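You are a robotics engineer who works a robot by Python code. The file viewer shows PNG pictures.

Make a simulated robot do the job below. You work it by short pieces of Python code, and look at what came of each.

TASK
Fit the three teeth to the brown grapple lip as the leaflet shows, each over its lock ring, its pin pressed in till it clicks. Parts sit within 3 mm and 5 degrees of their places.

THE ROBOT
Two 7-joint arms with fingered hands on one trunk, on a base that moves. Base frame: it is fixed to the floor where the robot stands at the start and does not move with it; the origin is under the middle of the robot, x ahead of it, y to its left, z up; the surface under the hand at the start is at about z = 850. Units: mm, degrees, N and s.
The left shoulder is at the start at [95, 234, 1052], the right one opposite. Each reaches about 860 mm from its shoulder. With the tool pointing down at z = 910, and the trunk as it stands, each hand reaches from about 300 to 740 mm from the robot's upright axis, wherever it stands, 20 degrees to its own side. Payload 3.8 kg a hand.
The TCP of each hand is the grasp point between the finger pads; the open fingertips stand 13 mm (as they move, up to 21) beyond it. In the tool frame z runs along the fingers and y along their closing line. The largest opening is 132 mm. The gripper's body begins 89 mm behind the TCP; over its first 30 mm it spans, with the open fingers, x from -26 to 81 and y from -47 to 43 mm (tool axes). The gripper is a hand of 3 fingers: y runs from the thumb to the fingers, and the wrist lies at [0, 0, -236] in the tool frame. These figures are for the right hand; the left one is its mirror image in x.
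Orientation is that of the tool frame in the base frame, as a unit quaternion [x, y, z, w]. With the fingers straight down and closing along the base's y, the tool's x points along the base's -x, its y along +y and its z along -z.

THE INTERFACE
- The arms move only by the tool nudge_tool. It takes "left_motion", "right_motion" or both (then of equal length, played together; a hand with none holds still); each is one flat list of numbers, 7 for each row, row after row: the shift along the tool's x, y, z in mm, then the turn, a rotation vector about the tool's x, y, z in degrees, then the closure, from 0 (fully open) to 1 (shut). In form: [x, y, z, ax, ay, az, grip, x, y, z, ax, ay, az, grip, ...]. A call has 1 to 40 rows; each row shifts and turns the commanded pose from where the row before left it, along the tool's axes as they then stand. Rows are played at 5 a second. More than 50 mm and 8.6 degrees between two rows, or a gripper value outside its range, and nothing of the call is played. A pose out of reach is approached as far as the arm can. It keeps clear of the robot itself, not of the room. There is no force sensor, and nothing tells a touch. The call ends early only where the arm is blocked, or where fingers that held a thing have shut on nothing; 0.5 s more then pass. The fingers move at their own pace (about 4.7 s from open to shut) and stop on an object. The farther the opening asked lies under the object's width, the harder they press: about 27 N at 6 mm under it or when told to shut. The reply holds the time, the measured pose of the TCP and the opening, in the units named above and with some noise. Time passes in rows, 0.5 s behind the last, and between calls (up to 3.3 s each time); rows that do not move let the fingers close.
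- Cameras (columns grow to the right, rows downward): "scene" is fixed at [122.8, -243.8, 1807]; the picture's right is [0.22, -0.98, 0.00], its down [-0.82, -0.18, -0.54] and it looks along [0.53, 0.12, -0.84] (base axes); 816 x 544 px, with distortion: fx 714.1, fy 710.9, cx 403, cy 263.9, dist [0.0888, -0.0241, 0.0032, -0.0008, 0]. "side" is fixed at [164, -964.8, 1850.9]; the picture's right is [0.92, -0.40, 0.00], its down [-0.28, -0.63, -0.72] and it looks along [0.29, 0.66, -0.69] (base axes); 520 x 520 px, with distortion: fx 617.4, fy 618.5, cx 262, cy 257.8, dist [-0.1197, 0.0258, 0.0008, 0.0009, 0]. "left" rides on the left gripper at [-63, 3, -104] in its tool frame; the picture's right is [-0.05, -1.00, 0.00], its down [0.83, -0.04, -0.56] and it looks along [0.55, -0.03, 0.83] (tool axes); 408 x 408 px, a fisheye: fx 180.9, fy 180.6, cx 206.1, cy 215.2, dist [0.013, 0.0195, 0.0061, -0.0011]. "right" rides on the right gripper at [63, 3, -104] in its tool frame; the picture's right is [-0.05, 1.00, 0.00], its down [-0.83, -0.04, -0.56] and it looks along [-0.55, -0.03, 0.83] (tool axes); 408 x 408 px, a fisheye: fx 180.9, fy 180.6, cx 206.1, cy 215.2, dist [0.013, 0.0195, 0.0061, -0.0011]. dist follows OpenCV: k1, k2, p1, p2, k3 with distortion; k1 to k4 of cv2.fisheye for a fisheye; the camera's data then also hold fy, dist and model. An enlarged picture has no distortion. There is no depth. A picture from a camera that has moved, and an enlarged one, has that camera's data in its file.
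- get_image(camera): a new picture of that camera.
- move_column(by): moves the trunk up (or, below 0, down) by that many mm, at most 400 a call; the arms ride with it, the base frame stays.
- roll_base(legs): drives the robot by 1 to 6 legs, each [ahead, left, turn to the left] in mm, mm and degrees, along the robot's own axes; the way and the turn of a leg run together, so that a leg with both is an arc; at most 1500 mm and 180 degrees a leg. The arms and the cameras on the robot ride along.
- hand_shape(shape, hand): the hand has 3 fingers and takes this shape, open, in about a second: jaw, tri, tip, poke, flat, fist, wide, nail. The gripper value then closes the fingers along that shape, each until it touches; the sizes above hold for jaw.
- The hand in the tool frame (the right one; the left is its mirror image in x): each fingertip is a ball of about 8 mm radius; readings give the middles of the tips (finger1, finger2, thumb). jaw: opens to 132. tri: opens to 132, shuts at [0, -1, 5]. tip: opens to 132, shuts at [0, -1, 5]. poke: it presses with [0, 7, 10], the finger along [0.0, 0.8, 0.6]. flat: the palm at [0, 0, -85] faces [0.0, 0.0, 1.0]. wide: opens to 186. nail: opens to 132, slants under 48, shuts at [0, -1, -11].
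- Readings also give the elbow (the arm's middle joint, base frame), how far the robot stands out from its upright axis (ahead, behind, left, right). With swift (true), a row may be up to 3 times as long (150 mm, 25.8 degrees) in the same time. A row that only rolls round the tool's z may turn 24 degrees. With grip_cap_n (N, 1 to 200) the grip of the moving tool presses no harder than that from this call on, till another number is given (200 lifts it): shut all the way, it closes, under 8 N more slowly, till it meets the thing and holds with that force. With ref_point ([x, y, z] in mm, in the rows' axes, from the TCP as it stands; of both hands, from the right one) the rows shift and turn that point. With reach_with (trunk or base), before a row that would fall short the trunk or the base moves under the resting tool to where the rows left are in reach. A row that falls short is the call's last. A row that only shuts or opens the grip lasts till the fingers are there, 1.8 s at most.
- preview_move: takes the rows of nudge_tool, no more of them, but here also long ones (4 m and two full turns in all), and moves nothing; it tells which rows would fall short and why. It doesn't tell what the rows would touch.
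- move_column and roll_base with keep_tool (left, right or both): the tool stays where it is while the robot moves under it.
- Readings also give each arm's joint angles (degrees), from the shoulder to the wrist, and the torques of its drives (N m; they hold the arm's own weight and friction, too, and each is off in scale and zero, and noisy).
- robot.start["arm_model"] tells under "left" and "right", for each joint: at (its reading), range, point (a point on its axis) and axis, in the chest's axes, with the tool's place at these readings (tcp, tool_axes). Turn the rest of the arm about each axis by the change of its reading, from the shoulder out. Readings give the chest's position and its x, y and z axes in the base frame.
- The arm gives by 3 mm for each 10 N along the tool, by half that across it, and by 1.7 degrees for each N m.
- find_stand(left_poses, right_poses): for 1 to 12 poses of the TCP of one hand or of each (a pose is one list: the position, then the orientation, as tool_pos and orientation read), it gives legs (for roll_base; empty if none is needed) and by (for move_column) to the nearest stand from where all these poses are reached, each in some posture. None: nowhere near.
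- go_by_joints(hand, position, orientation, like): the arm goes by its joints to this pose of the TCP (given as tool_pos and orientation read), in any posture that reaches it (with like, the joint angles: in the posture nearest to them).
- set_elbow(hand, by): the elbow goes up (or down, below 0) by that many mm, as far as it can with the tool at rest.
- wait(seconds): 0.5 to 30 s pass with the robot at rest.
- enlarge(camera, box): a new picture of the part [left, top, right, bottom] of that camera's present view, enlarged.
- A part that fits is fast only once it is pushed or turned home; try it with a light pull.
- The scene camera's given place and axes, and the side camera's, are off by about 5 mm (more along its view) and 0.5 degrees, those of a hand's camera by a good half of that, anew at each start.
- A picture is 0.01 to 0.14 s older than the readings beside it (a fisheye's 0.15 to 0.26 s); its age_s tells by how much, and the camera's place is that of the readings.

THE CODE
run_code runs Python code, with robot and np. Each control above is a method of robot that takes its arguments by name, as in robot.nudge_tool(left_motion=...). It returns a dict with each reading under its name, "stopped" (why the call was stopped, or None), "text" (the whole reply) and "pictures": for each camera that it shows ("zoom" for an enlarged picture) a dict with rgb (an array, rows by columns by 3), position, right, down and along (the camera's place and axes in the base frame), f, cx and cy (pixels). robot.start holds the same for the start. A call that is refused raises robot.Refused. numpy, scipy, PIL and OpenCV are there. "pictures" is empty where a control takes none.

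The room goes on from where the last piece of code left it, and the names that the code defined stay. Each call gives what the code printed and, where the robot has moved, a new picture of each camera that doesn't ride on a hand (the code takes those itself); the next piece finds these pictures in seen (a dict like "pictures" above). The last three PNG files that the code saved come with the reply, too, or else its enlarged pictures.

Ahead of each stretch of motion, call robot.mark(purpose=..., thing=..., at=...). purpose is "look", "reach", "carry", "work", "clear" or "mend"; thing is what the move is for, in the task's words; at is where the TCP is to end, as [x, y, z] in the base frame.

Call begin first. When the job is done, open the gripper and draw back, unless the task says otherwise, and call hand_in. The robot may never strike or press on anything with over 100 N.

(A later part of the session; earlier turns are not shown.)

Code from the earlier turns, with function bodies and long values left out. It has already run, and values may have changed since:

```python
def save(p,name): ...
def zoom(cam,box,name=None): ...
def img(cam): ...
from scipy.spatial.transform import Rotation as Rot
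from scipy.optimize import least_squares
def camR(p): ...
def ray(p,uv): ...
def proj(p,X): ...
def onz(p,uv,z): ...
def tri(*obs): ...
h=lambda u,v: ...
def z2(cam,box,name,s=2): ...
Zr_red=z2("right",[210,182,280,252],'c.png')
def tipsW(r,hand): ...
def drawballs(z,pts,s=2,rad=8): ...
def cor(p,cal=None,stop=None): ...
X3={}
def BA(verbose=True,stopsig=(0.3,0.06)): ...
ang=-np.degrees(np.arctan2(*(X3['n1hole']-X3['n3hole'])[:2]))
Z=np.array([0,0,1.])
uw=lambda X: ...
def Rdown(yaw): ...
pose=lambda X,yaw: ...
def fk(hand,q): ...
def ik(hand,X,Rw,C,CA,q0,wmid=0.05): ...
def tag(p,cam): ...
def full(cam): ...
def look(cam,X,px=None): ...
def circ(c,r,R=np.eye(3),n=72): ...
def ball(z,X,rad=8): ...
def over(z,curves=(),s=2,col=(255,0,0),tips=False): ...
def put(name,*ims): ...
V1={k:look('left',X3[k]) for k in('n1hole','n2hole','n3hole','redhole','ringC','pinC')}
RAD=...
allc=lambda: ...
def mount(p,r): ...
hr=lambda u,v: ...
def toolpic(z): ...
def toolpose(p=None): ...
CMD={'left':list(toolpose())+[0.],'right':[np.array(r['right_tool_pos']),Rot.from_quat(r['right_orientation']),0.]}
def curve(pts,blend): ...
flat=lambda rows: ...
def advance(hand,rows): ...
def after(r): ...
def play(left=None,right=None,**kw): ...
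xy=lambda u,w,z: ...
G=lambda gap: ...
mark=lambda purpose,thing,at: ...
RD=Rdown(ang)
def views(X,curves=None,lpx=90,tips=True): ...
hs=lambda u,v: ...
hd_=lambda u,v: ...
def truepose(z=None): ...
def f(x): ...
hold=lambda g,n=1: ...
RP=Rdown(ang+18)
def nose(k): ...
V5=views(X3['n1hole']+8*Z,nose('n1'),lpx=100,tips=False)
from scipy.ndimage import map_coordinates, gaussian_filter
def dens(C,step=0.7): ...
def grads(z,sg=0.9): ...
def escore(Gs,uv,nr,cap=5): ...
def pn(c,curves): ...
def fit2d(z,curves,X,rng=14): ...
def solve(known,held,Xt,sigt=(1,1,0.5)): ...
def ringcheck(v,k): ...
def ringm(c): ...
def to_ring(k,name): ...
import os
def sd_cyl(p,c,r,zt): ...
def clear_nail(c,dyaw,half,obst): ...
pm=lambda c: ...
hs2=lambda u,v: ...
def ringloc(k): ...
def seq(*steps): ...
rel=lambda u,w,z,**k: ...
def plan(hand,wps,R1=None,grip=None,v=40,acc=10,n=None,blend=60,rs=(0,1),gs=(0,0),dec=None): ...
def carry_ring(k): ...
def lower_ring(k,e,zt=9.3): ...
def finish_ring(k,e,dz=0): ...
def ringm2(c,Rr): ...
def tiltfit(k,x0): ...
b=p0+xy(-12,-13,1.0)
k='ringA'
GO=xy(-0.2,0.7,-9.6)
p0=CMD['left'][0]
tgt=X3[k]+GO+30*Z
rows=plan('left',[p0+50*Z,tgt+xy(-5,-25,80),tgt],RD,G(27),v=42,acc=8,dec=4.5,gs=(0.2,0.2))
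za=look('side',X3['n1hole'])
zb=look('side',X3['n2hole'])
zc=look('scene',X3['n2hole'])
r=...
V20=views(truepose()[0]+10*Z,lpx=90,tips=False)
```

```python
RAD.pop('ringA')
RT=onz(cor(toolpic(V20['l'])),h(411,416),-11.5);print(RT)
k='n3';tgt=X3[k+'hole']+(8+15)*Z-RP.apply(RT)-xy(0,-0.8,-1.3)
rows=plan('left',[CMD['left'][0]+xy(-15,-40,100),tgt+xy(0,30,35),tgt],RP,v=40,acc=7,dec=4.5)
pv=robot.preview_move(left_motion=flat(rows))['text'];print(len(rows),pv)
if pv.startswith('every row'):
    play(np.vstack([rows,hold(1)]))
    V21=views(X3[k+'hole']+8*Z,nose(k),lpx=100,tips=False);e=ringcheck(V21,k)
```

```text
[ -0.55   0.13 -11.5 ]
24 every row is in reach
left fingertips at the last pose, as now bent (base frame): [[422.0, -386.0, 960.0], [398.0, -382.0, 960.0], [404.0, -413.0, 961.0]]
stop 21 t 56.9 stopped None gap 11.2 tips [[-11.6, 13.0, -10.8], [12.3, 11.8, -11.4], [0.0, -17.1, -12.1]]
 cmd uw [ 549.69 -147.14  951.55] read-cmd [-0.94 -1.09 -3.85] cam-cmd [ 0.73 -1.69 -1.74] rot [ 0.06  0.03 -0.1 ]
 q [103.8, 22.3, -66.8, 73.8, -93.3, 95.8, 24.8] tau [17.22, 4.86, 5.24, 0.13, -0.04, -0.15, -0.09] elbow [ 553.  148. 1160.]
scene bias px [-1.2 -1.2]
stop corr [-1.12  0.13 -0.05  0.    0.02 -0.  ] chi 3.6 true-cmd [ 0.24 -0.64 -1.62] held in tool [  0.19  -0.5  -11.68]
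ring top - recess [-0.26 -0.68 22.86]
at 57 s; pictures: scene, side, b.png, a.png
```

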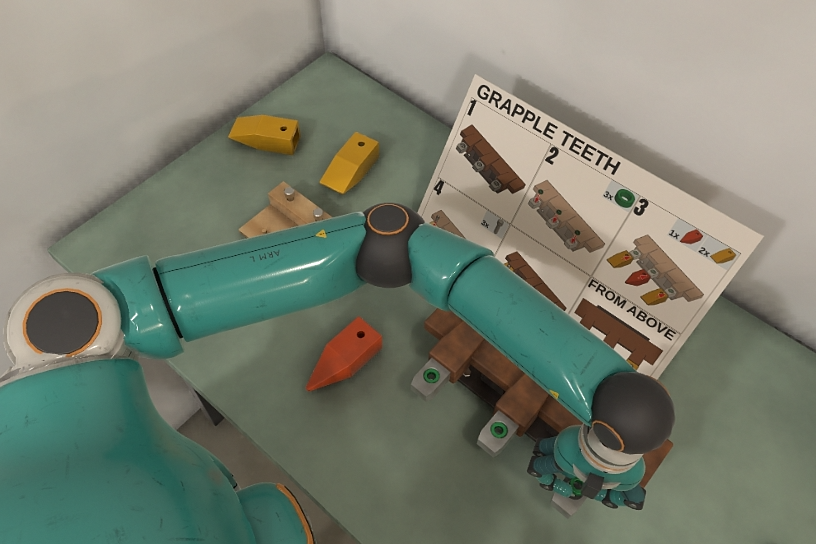

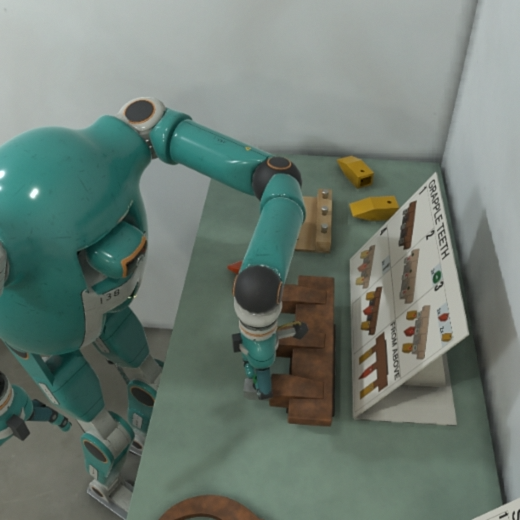

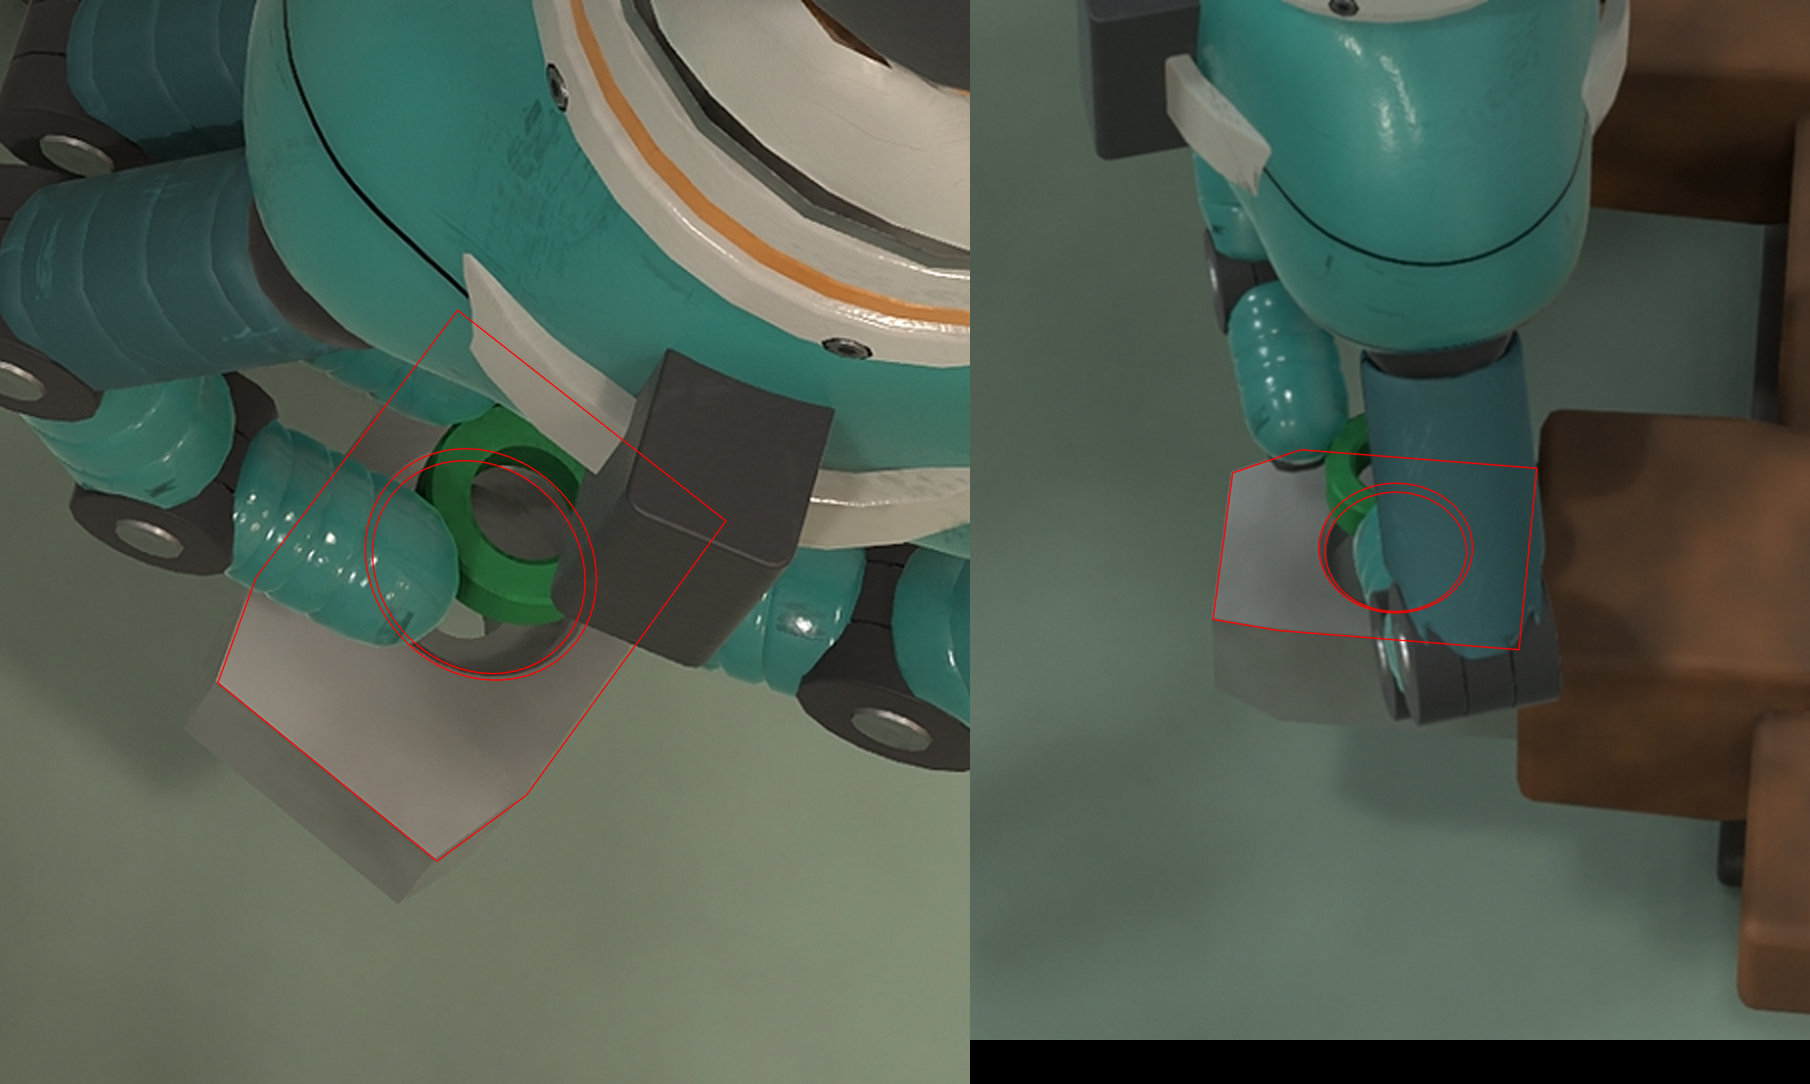

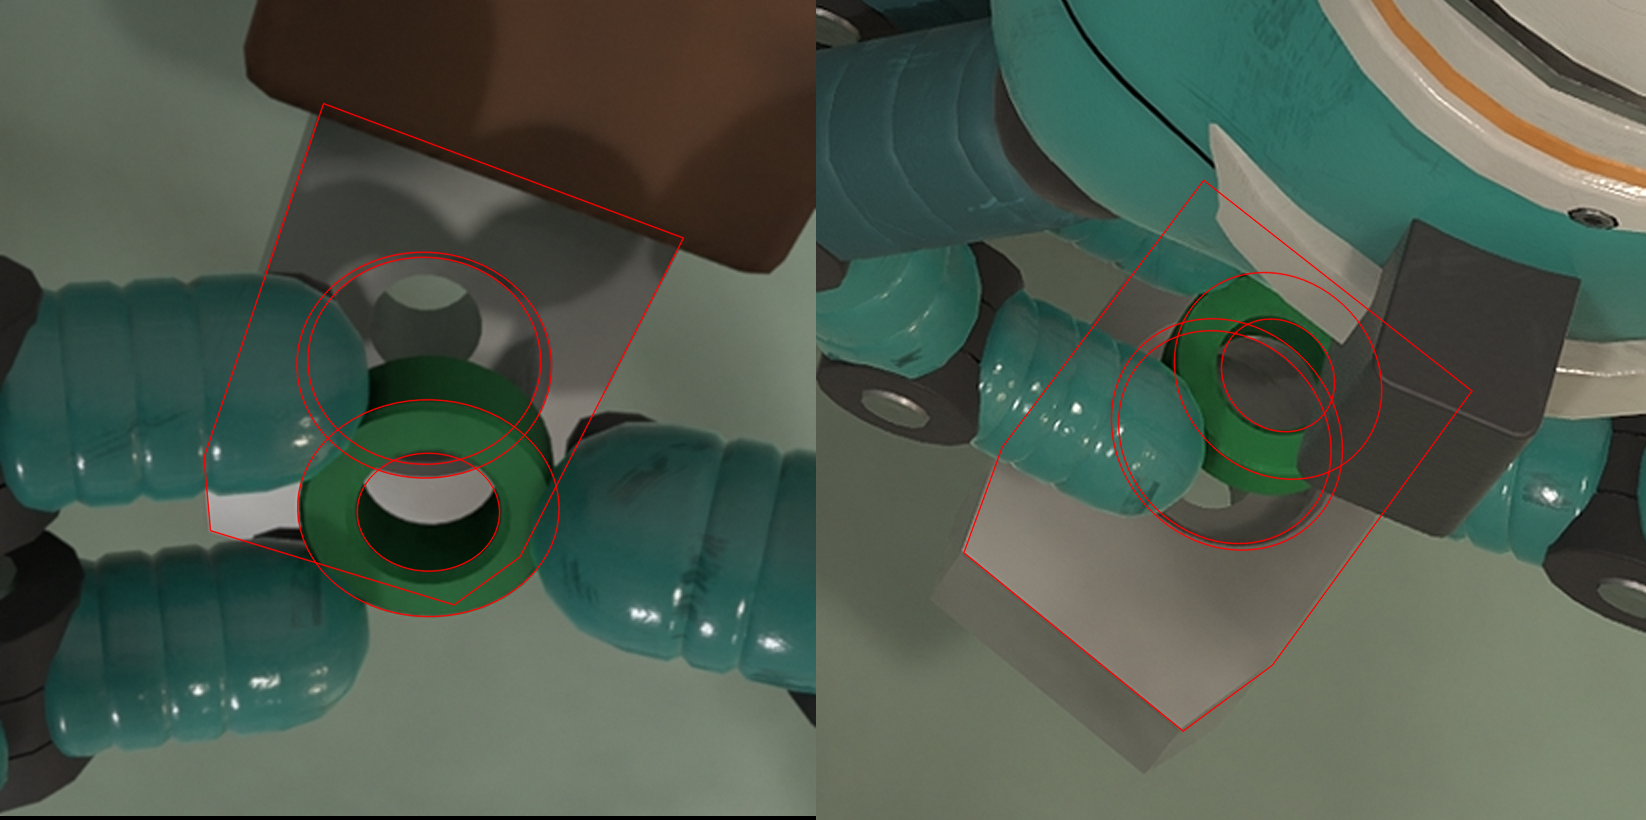

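```python
V22,e=lower_ring('n3',e+[-0.15,0.1,0],8.5)
```

```text
stop 22 t 58.4 stopped None gap 11.2 tips [[-11.6, 13.0, -10.8], [12.3, 11.8, -11.4], [0.0, -17.1, -12.1]]
 cmd uw [ 550.1  -146.56  937.19] read-cmd [-0.62 -2.98 -1.99] cam-cmd [-1.73 -1.31 -1.4 ] rot [ 0.03  0.09 -0.12]
 q [102.6, 22.0, -67.6, 73.8, -94.1, 94.6, 24.7] tau [16.68, 5.45, 5.21, 0.71, -0.1, -0.18, -0.01] elbow [ 555.  148. 1150.]
scene bias px [-1.  -1.2]
stop corr [ 0.56 -1.38 -0.81 -0.03 -0.01 -0.  ] chi 6.4 true-cmd [ 0.   -1.27 -1.53] held in tool [ -0.06  -0.44 -11.96]
ring top - recess [ 0.15 -0.6   8.88]
at 58 s; pictures: scene, side, a.png
```

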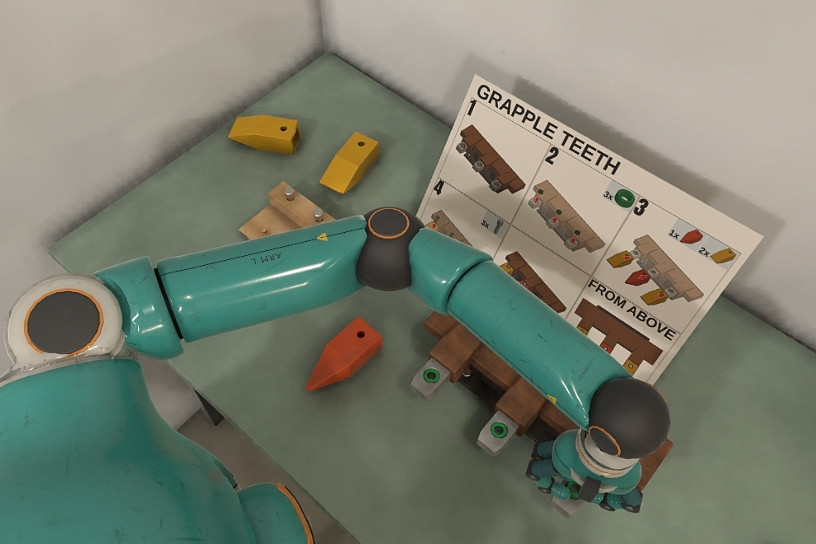

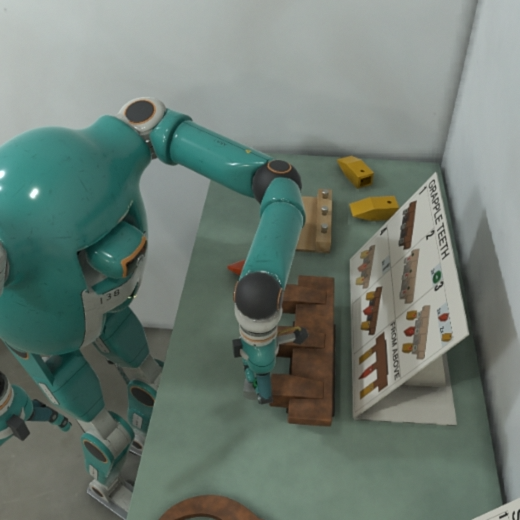

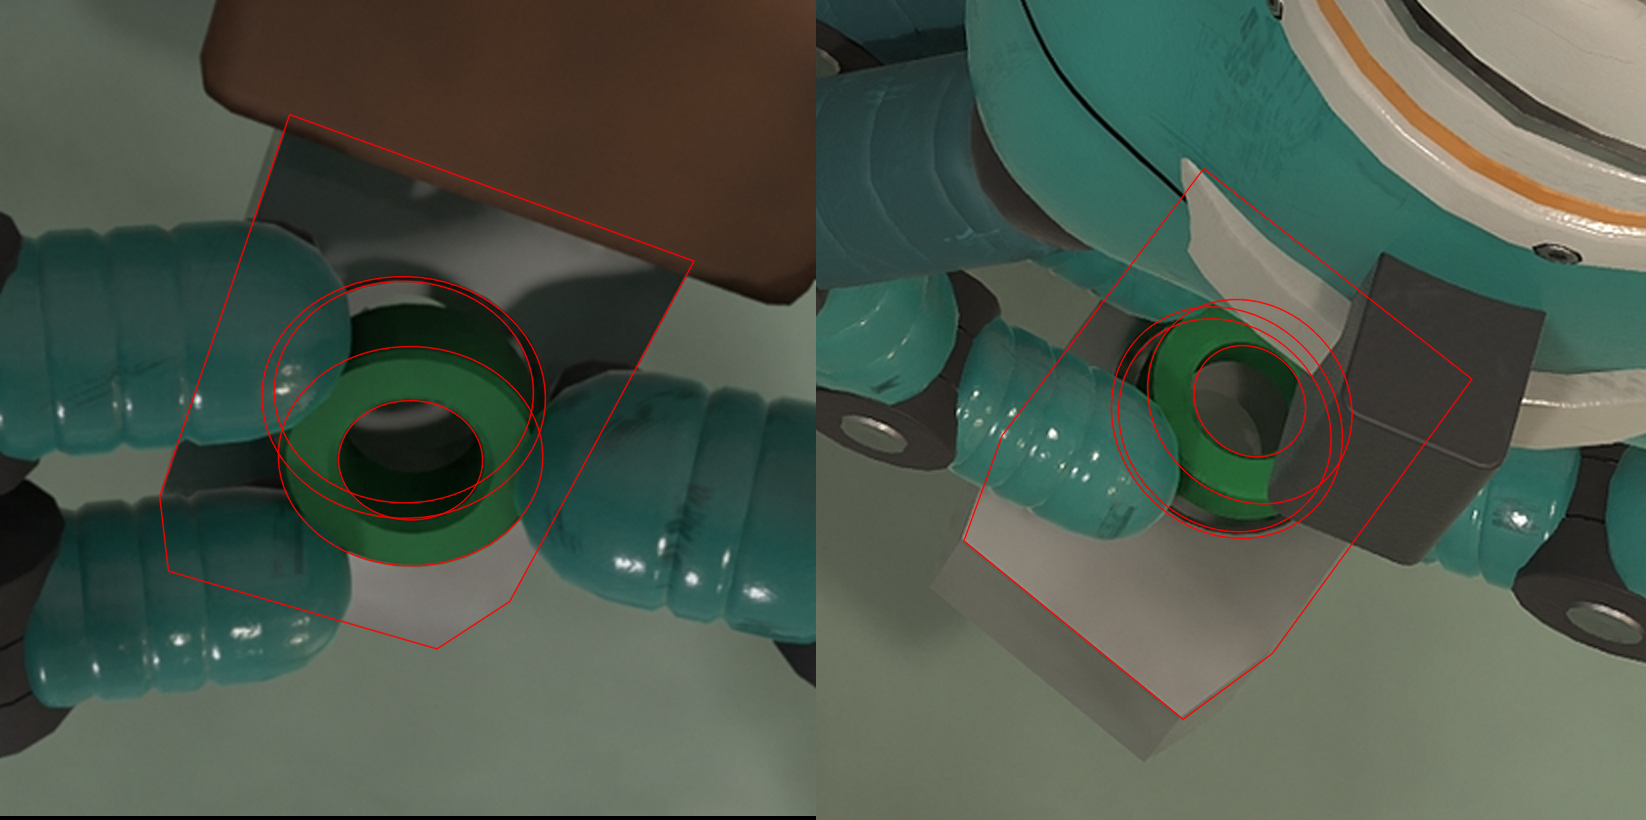

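```python
r=play(seq(rel(0.05,0.4,-0.7,v=2,acc=2),lambda:hold(1),lambda:hold(G(19))))
V23=views(X3['n3hole'],nose('n3'),lpx=100,tips=False);os.remove('b.png')
```

```text
stop 23 t 60.1 stopped None gap 19.3 tips [[-12.1, 17.1, -11.3], [11.9, 17.6, -11.2], [-0.6, -19.8, -12.0]]
 cmd uw [ 550.15 -146.16  936.49] read-cmd [-1.78 -1.6  -1.99] cam-cmd [-0.39 -0.74 -1.67] rot [-0.04  0.01 -0.17]
 q [102.4, 22.2, -67.6, 74.3, -94.2, 94.5, 24.9] tau [16.34, 5.06, 4.8, 0.72, -0.03, -0.23, -0.03] elbow [ 558.  151. 1150.]
at 60 s; pictures: scene, side, a.png
```

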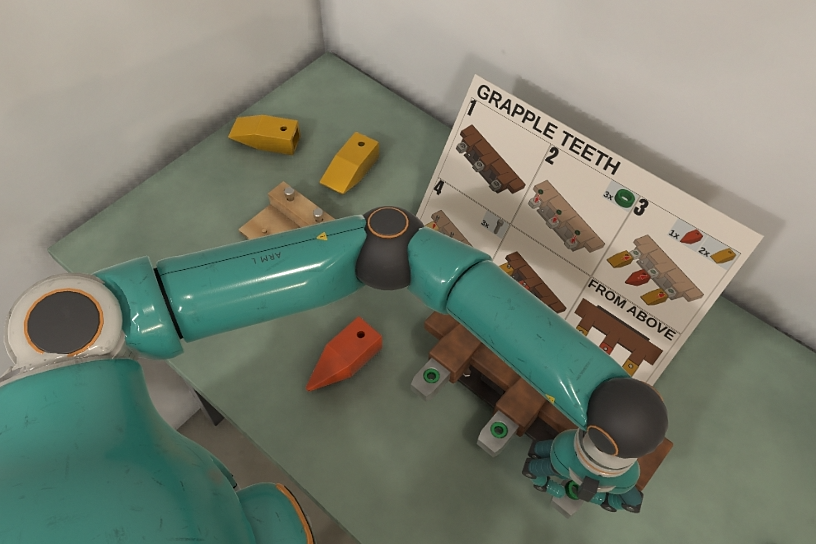

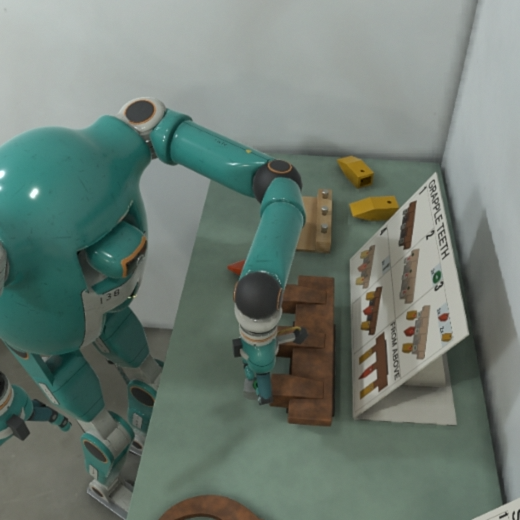

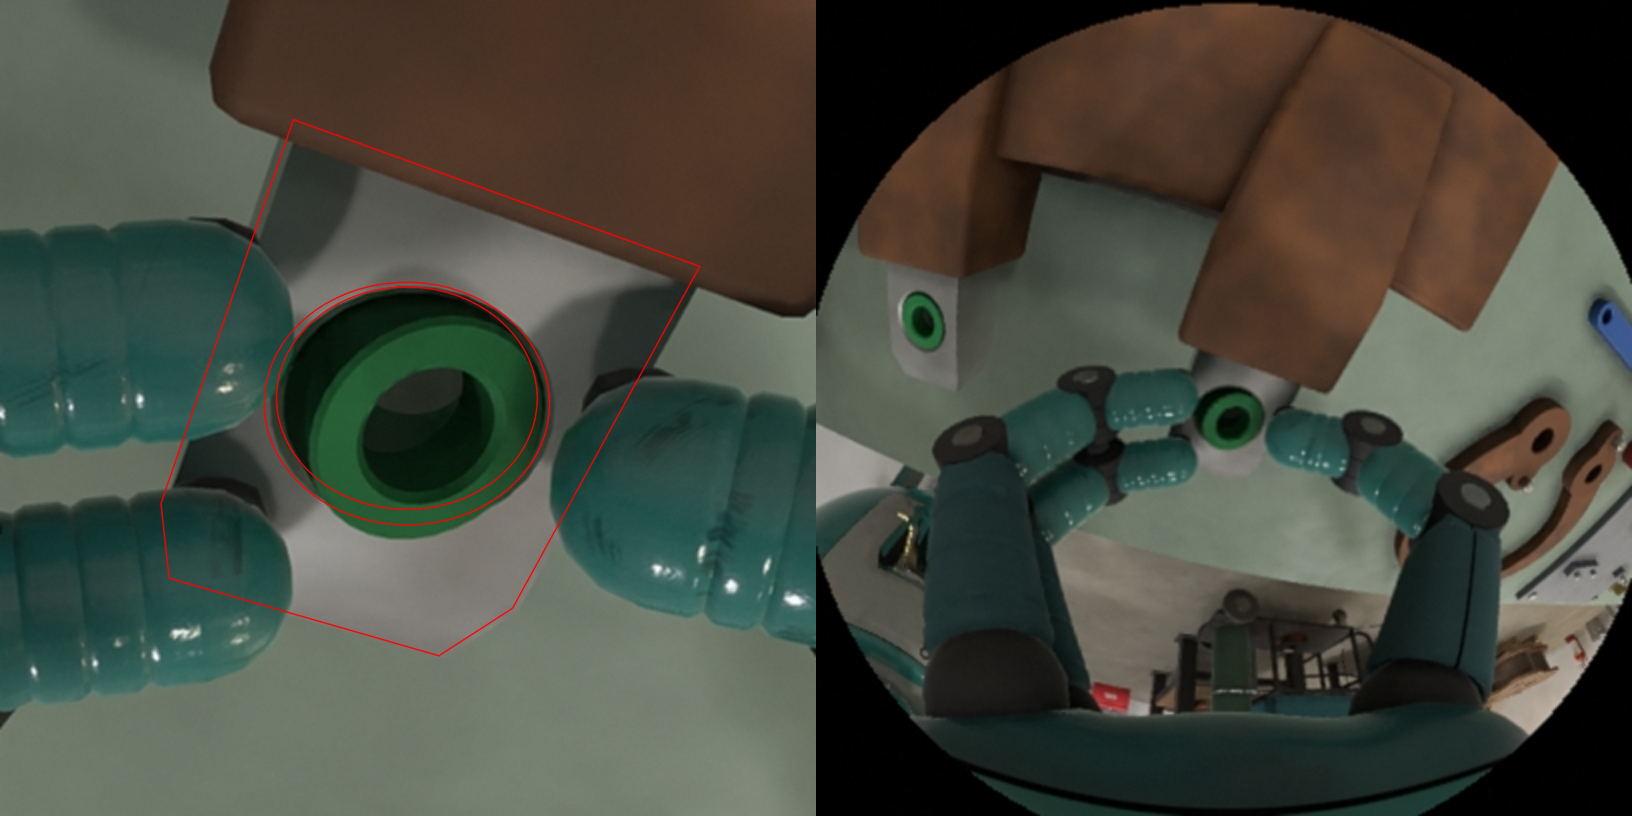

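```python
Xr,Rr=tiltfit('n3',[0.3,-1.8,2.6,3.5,2]);os.remove('b.png')
```

```text
stop corr [-0.45 -0.27 -0.01 -0.01  0.01  0.  ] chi 0.5 true-cmd [-0.33 -0.22 -1.82] held in tool 
-3.270063619804026 centre [ 0.75 -1.35  3.63] normal [ 0.16 -0.31  0.94] tilt 20.170834788930488
at 60 s; pictures: a.png
```

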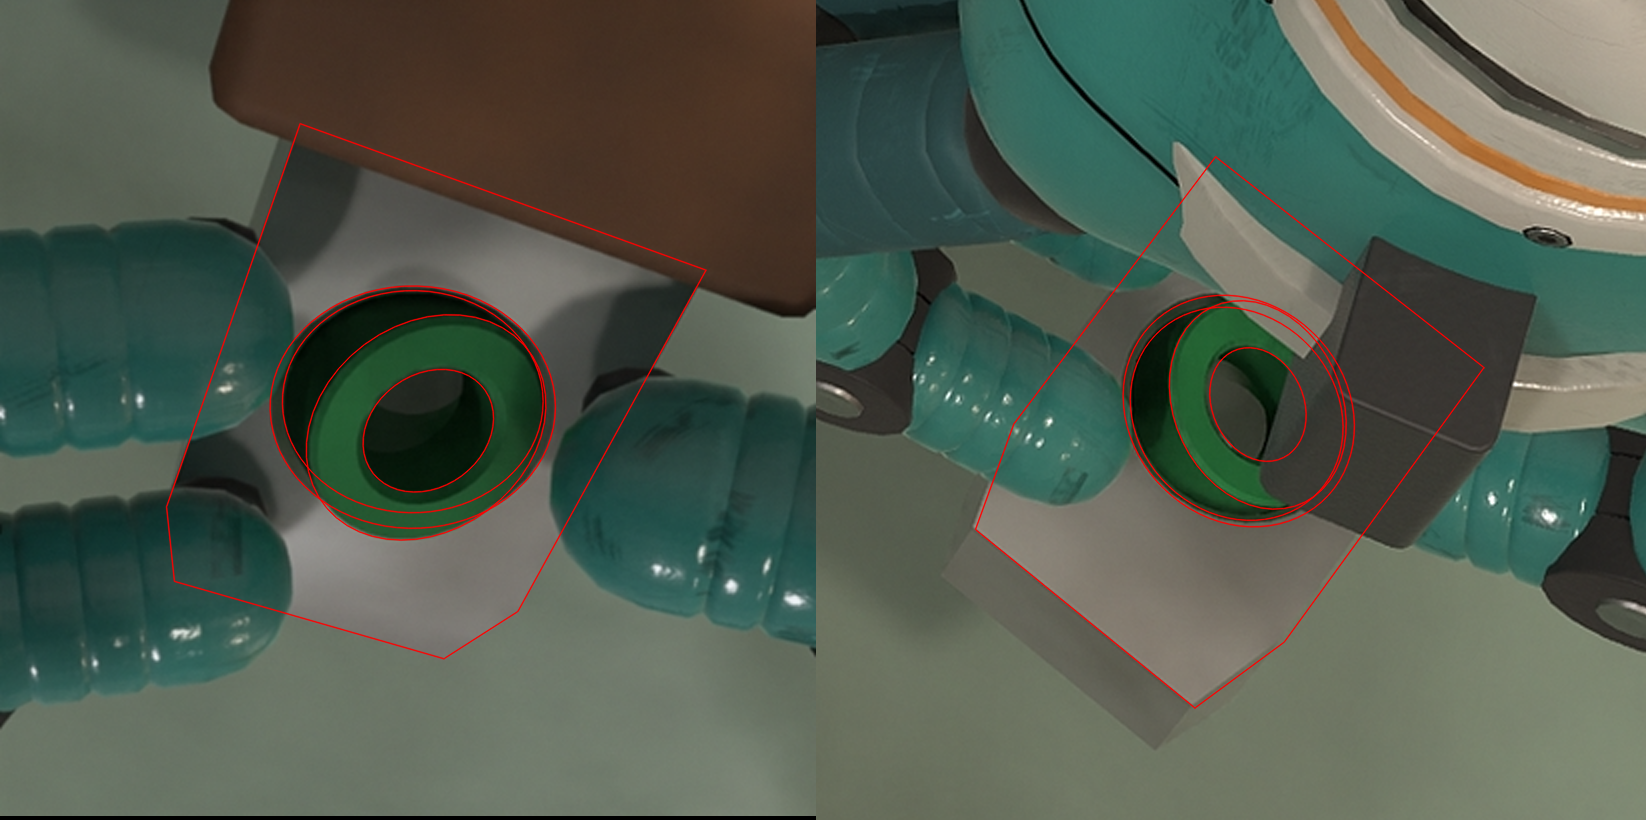

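```python
p0=CMD['left'][0];b=p0+xy(-10.0,-11.8,0.8)
mark("mend","third lock ring",b)
r=play(seq(lambda:plan('left',[p0+11*Z,b+xy(0.4,-0.8,10.2),b],v=5,acc=2.5,dec=1.2,blend=4),lambda:hold(CMD['left'][2])))
V24=views(X3['n3hole'],nose('n3'),lpx=100,tips=False);os.remove('b.png')
```

```text
stop 24 t 62.5 stopped None gap 19.7 tips [[-12.1, 17.1, -11.3], [11.8, 18.2, -11.1], [-0.3, -18.2, -11.7]]
 cmd uw [ 540.15 -157.96  937.29] read-cmd [-1.66 -1.25 -2.79] cam-cmd [ 0.13 -1.8  -2.36] rot [ 0.02 -0.06 -0.12]
 q [103.3, 20.0, -67.8, 72.4, -94.1, 94.5, 25.4] tau [16.92, 4.53, 5.06, 0.41, -0.09, -0.18, -0.04] elbow [ 552.  140. 1150.]
at 63 s; pictures: scene, side, a.png
```

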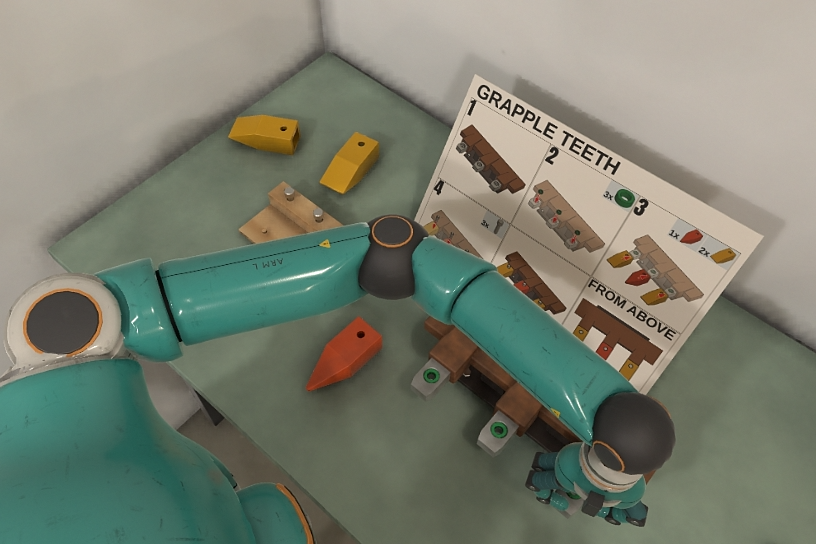

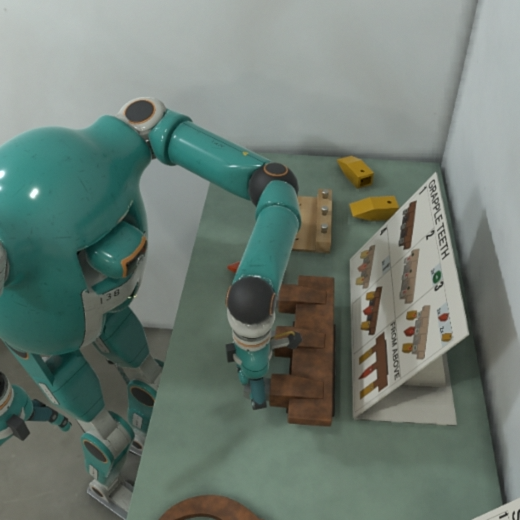

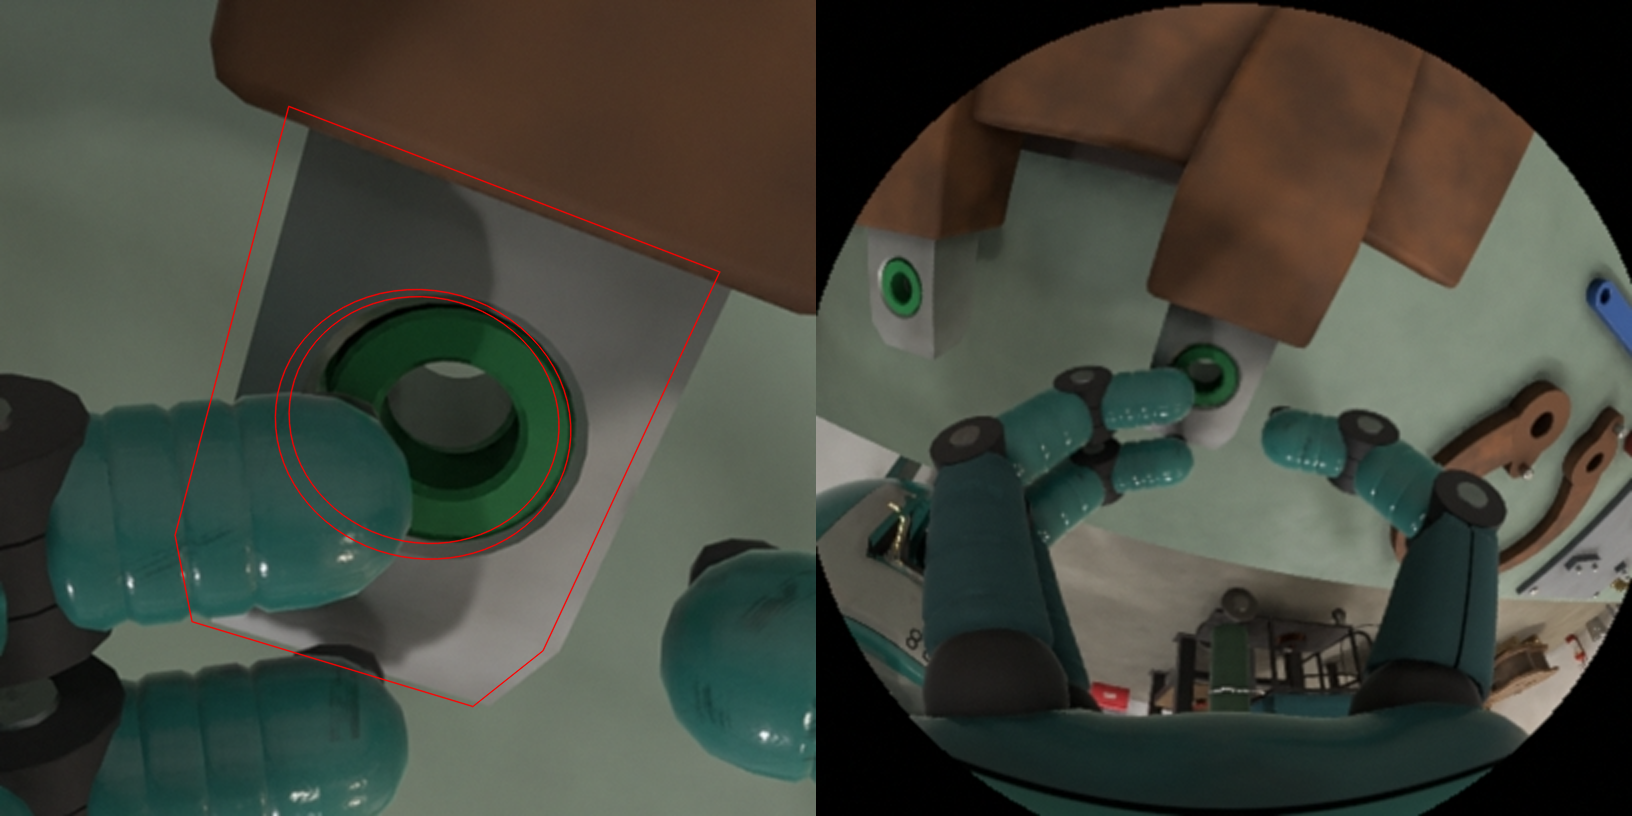

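```python
# tooth frame: origin at the mouth's centre, x out of the mouth (toward the lip), z up
DIM=dict(hw=24.,hh=20.,L1=63.,L2=115.,hx=19.7,cw=16.4,ch=12.4,r=1.6,th=2.0,tw=3.5,hr=5.5)
FACES=[(0,1,2,3),(0,4,5,1),(1,5,6,2),(2,6,7,3),(3,7,4,0),(4,8,9,5),(5,9,10,6),(6,10,11,7),(7,11,8,4),(8,11,10,9)]
EDG={}
for fi,fc in enumerate(FACES):
    for a,b in zip(fc,fc[1:]+fc[:1]): EDG.setdefault((min(a,b),max(a,b)),[]).append(fi)
def core(red,D):
    r=D['r'];V=[]
    for x,w,hh in((-r,D['hw']-r,D['hh']-r),(-D['L1'],D['hw']-r,D['hh']-r),(-D['L2']+r,(D['tw'] if red else D['hw'])-r,max(0.05,D['th']-r))):
        V+=[(x,w,hh),(x,-w,hh),(x,-w,-hh),(x,w,-hh)]
    return np.array(V)
def tooth_sel(T,cam,red,D):
    V=core(red,D);o=T[1].T@(cam-T[0]);cen=V.mean(0);fr=[]
    for fc in FACES:
        q=V[list(fc)];n=np.cross(q[2]-q[0],q[3]-q[1]);n*=np.sign(n@(q.mean(0)-cen));fr.append(n@(o-q[0])>0)
    return [(e,max(2,int(np.linalg.norm(V[e[0]]-V[e[1]])/1.2))) for e,(f,g) in EDG.items() if fr[f]!=fr[g] and np.linalg.norm(V[e[0]]-V[e[1]])>8],o[0]/np.linalg.norm(o)>0.05
def tooth_curves(T,cam,red,D=None,sel=None):
    D=D or DIM;V=core(red,D);o=T[1].T@(cam-T[0]);cen=V.mean(0);sel=sel or tooth_sel(T,cam,red,D);out=[]
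    for (a,b),n in sel[0]:
        A,B=V[a],V[b];nn=np.cross(B-A,o-A);nn/=np.linalg.norm(nn);nn*=np.sign(nn@(A-cen))
        out.append(A+np.outer(np.linspace(.04,.96,n),B-A)+nn*D['r'])
    if sel[1]:
        Q=np.array([(0,D['cw'],D['ch']),(0,-D['cw'],D['ch']),(0,-D['cw'],-D['ch']),(0,D['cw'],-D['ch'])])
        for i in range(4): out.append(Q[i]+np.outer(np.linspace(.05,.95,22),Q[(i+1)%4]-Q[i]))
    out.append(circ((-D['hx'],0,D['hh']-0.8),D['hr'],n=48))
    return [T[0]+c@T[1].T for c in out]
def edge_pts(z,curves,rng,thr=2.0):
    if '_G' not in z: z['_G']=grads(z)
    uv,nr=pn(cor(z),curves);t=np.arange(-rng,rng+.01,0.25);Q=uv[:,None]+t[None,:,None]*nr[:,None]
    a,b,c=[map_coordinates(g,[Q[...,1],Q[...,0]],order=3 if 0 else 1) for g in z['_G']];n=nr[:,None]
    e=np.sqrt(np.maximum(0,a*n[...,0]**2+2*b*n[...,0]*n[...,1]+c*n[...,1]**2));e=e*(e/np.sqrt(np.maximum(1e-9,a+c)))**8
    e=gaussian_filter(e,(0,2));j=(e*np.exp(-0.5*(t/rng/0.9)**2)).argmax(1);i=np.arange(len(uv));H,Wd=z['rgb'].shape[:2]
    ok=(e[i,j]>thr)&(j>0)&(j<len(t)-1)&(uv[:,0]>3)&(uv[:,0]<Wd-4)&(uv[:,1]>3)&(uv[:,1]<H-4)
    return Q[i,j],nr,ok
def mmpx(z,X): c=cor(z);return abs((X-c['position'])@c['along'])/z['f']
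def upd(T,x): return (T[0]+xy(*x[:3]),Rot.from_rotvec(np.radians(xy(*x[3:6]))).as_matrix()@T[1])
Rz=lambda a:Rot.from_euler('z',a,degrees=True).as_matrix()
TT={k:(X3[k+'hole']+Rz(a)@[19.7,0,-20],Rz(a)) for k,a in(('y1',-89.8),('y2',-18.3),('red',-32.1))}
PIC={k:[look('scene',TT[k][0]+TT[k][1]@[-55,0,0]),look('side',TT[k][0]+TT[k][1]@[-55,0,0])] for k in TT}
PIC['red']=[PIC['red'][0],V1['redhole'],Zr_red,V5['d']]
dk=['hw','hh','L1','L2','hx','cw','ch','r','th','tw','hr']
for rng in(7,4,2.5,2):
    data=[]
    for i,k in enumerate(TT):
        for z in PIC[k]:
            c=cor(z);sel=tooth_sel(TT[k],c['position'],k=='red',DIM);data.append((i,k,c,sel,mmpx(z,TT[k][0]),*edge_pts(z,tooth_curves(TT[k],c['position'],k=='red',DIM,sel),rng)))
    def f(x):
        D={n:DIM[n]+x[18+j] for j,n in enumerate(dk)};o=[x[18:]*0.3]
        for i,k,c,sel,sc,q,nr,ok in data:
            uv=proj(c,np.vstack(tooth_curves(upd(TT[k],x[6*i:6*i+6]),c['position'],k=='red',D,sel)));o.append((((uv-q)*nr).sum(1)*sc)[ok]);o.append(x[6*i+3:6*i+5]*30)
        return np.concatenate(o)
    s=least_squares(f,np.zeros(18+len(dk)),loss='cauchy',f_scale=0.2,max_nfev=15)
    for i,k in enumerate(list(TT)): TT[k]=upd(TT[k],s.x[6*i:6*i+6])
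    for j,n in enumerate(dk): DIM[n]+=s.x[18+j]
    print(np.median(np.abs(s.fun)),{n:round(v,2) for n,v in DIM.items()})
def desc(T): return uw(T[0]),Rot.from_matrix(Rz(-ang)@T[1]).as_euler('xyz',degrees=True)
for k in TT: print(k,desc(TT[k]))
tov=lambda z,T,red,extra=[]:over(z,tooth_curves(T,cor(z)['position'],red)+extra)
put('a.png',tov(PIC['y1'][0],TT['y1'],0)[200:900,300:1300],tov(PIC['y1'][1],TT['y1'],0)[200:900,200:900]);put('b.png',tov(PIC['red'][0],TT['red'],1)[:,300:1400],tov(PIC['red'][1],TT['red'],1))
```

```text
0.09181891890283216 {'hw': np.float64(23.91), 'hh': np.float64(19.82), 'L1': np.float64(63.96), 'L2': np.float64(114.58), 'hx': np.float64(19.45), 'cw': np.float64(16.4), 'ch': np.float64(12.32), 'r': np.float64(1.83), 'th': np.float64(2.6), 'tw': np.float64(7.52), 'hr': np.float64(5.46)}
0.08999998488509973 {'hw': np.float64(23.88), 'hh': np.float64(19.81), 'L1': np.float64(64.03), 'L2': np.float64(114.53), 'hx': np.float64(19.43), 'cw': np.float64(16.41), 'ch': np.float64(12.31), 'r': np.float64(1.79), 'th': np.float64(2.63), 'tw': np.float64(7.97), 'hr': np.float64(5.46)}
0.07760408737374405 {'hw': np.float64(23.86), 'hh': np.float64(19.81), 'L1': np.float64(64.0), 'L2': np.float64(114.49), 'hx': np.float64(19.43), 'cw': np.float64(16.41), 'ch': np.float64(12.33), 'r': np.float64(1.75), 'th': np.float64(2.65), 'tw': np.float64(8.09), 'hr': np.float64(5.45)}
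0.07293751140397692 {'hw': np.float64(23.85), 'hh': np.float64(19.81), 'L1': np.float64(63.98), 'L2': np.float64(114.47), 'hx': np.float64(19.42), 'cw': np.float64(16.41), 'ch': np.float64(12.33), 'r': np.float64(1.76), 'th': np.float64(2.69), 'tw': np.float64(8.16), 'hr': np.float64(5.45)}
y1 (array([764.38, 557.39, 871.02]), array([  0. ,  -0. , -60.7]))
y2 (array([836.94, 454.05, 871.27]), array([ 0.  ,  0.  , 10.75]))
red (array([569.29, 199.9 , 871.5 ]), array([ 0.  ,  0.  , -2.37]))
at 63 s; pictures: a.png, b.png
```

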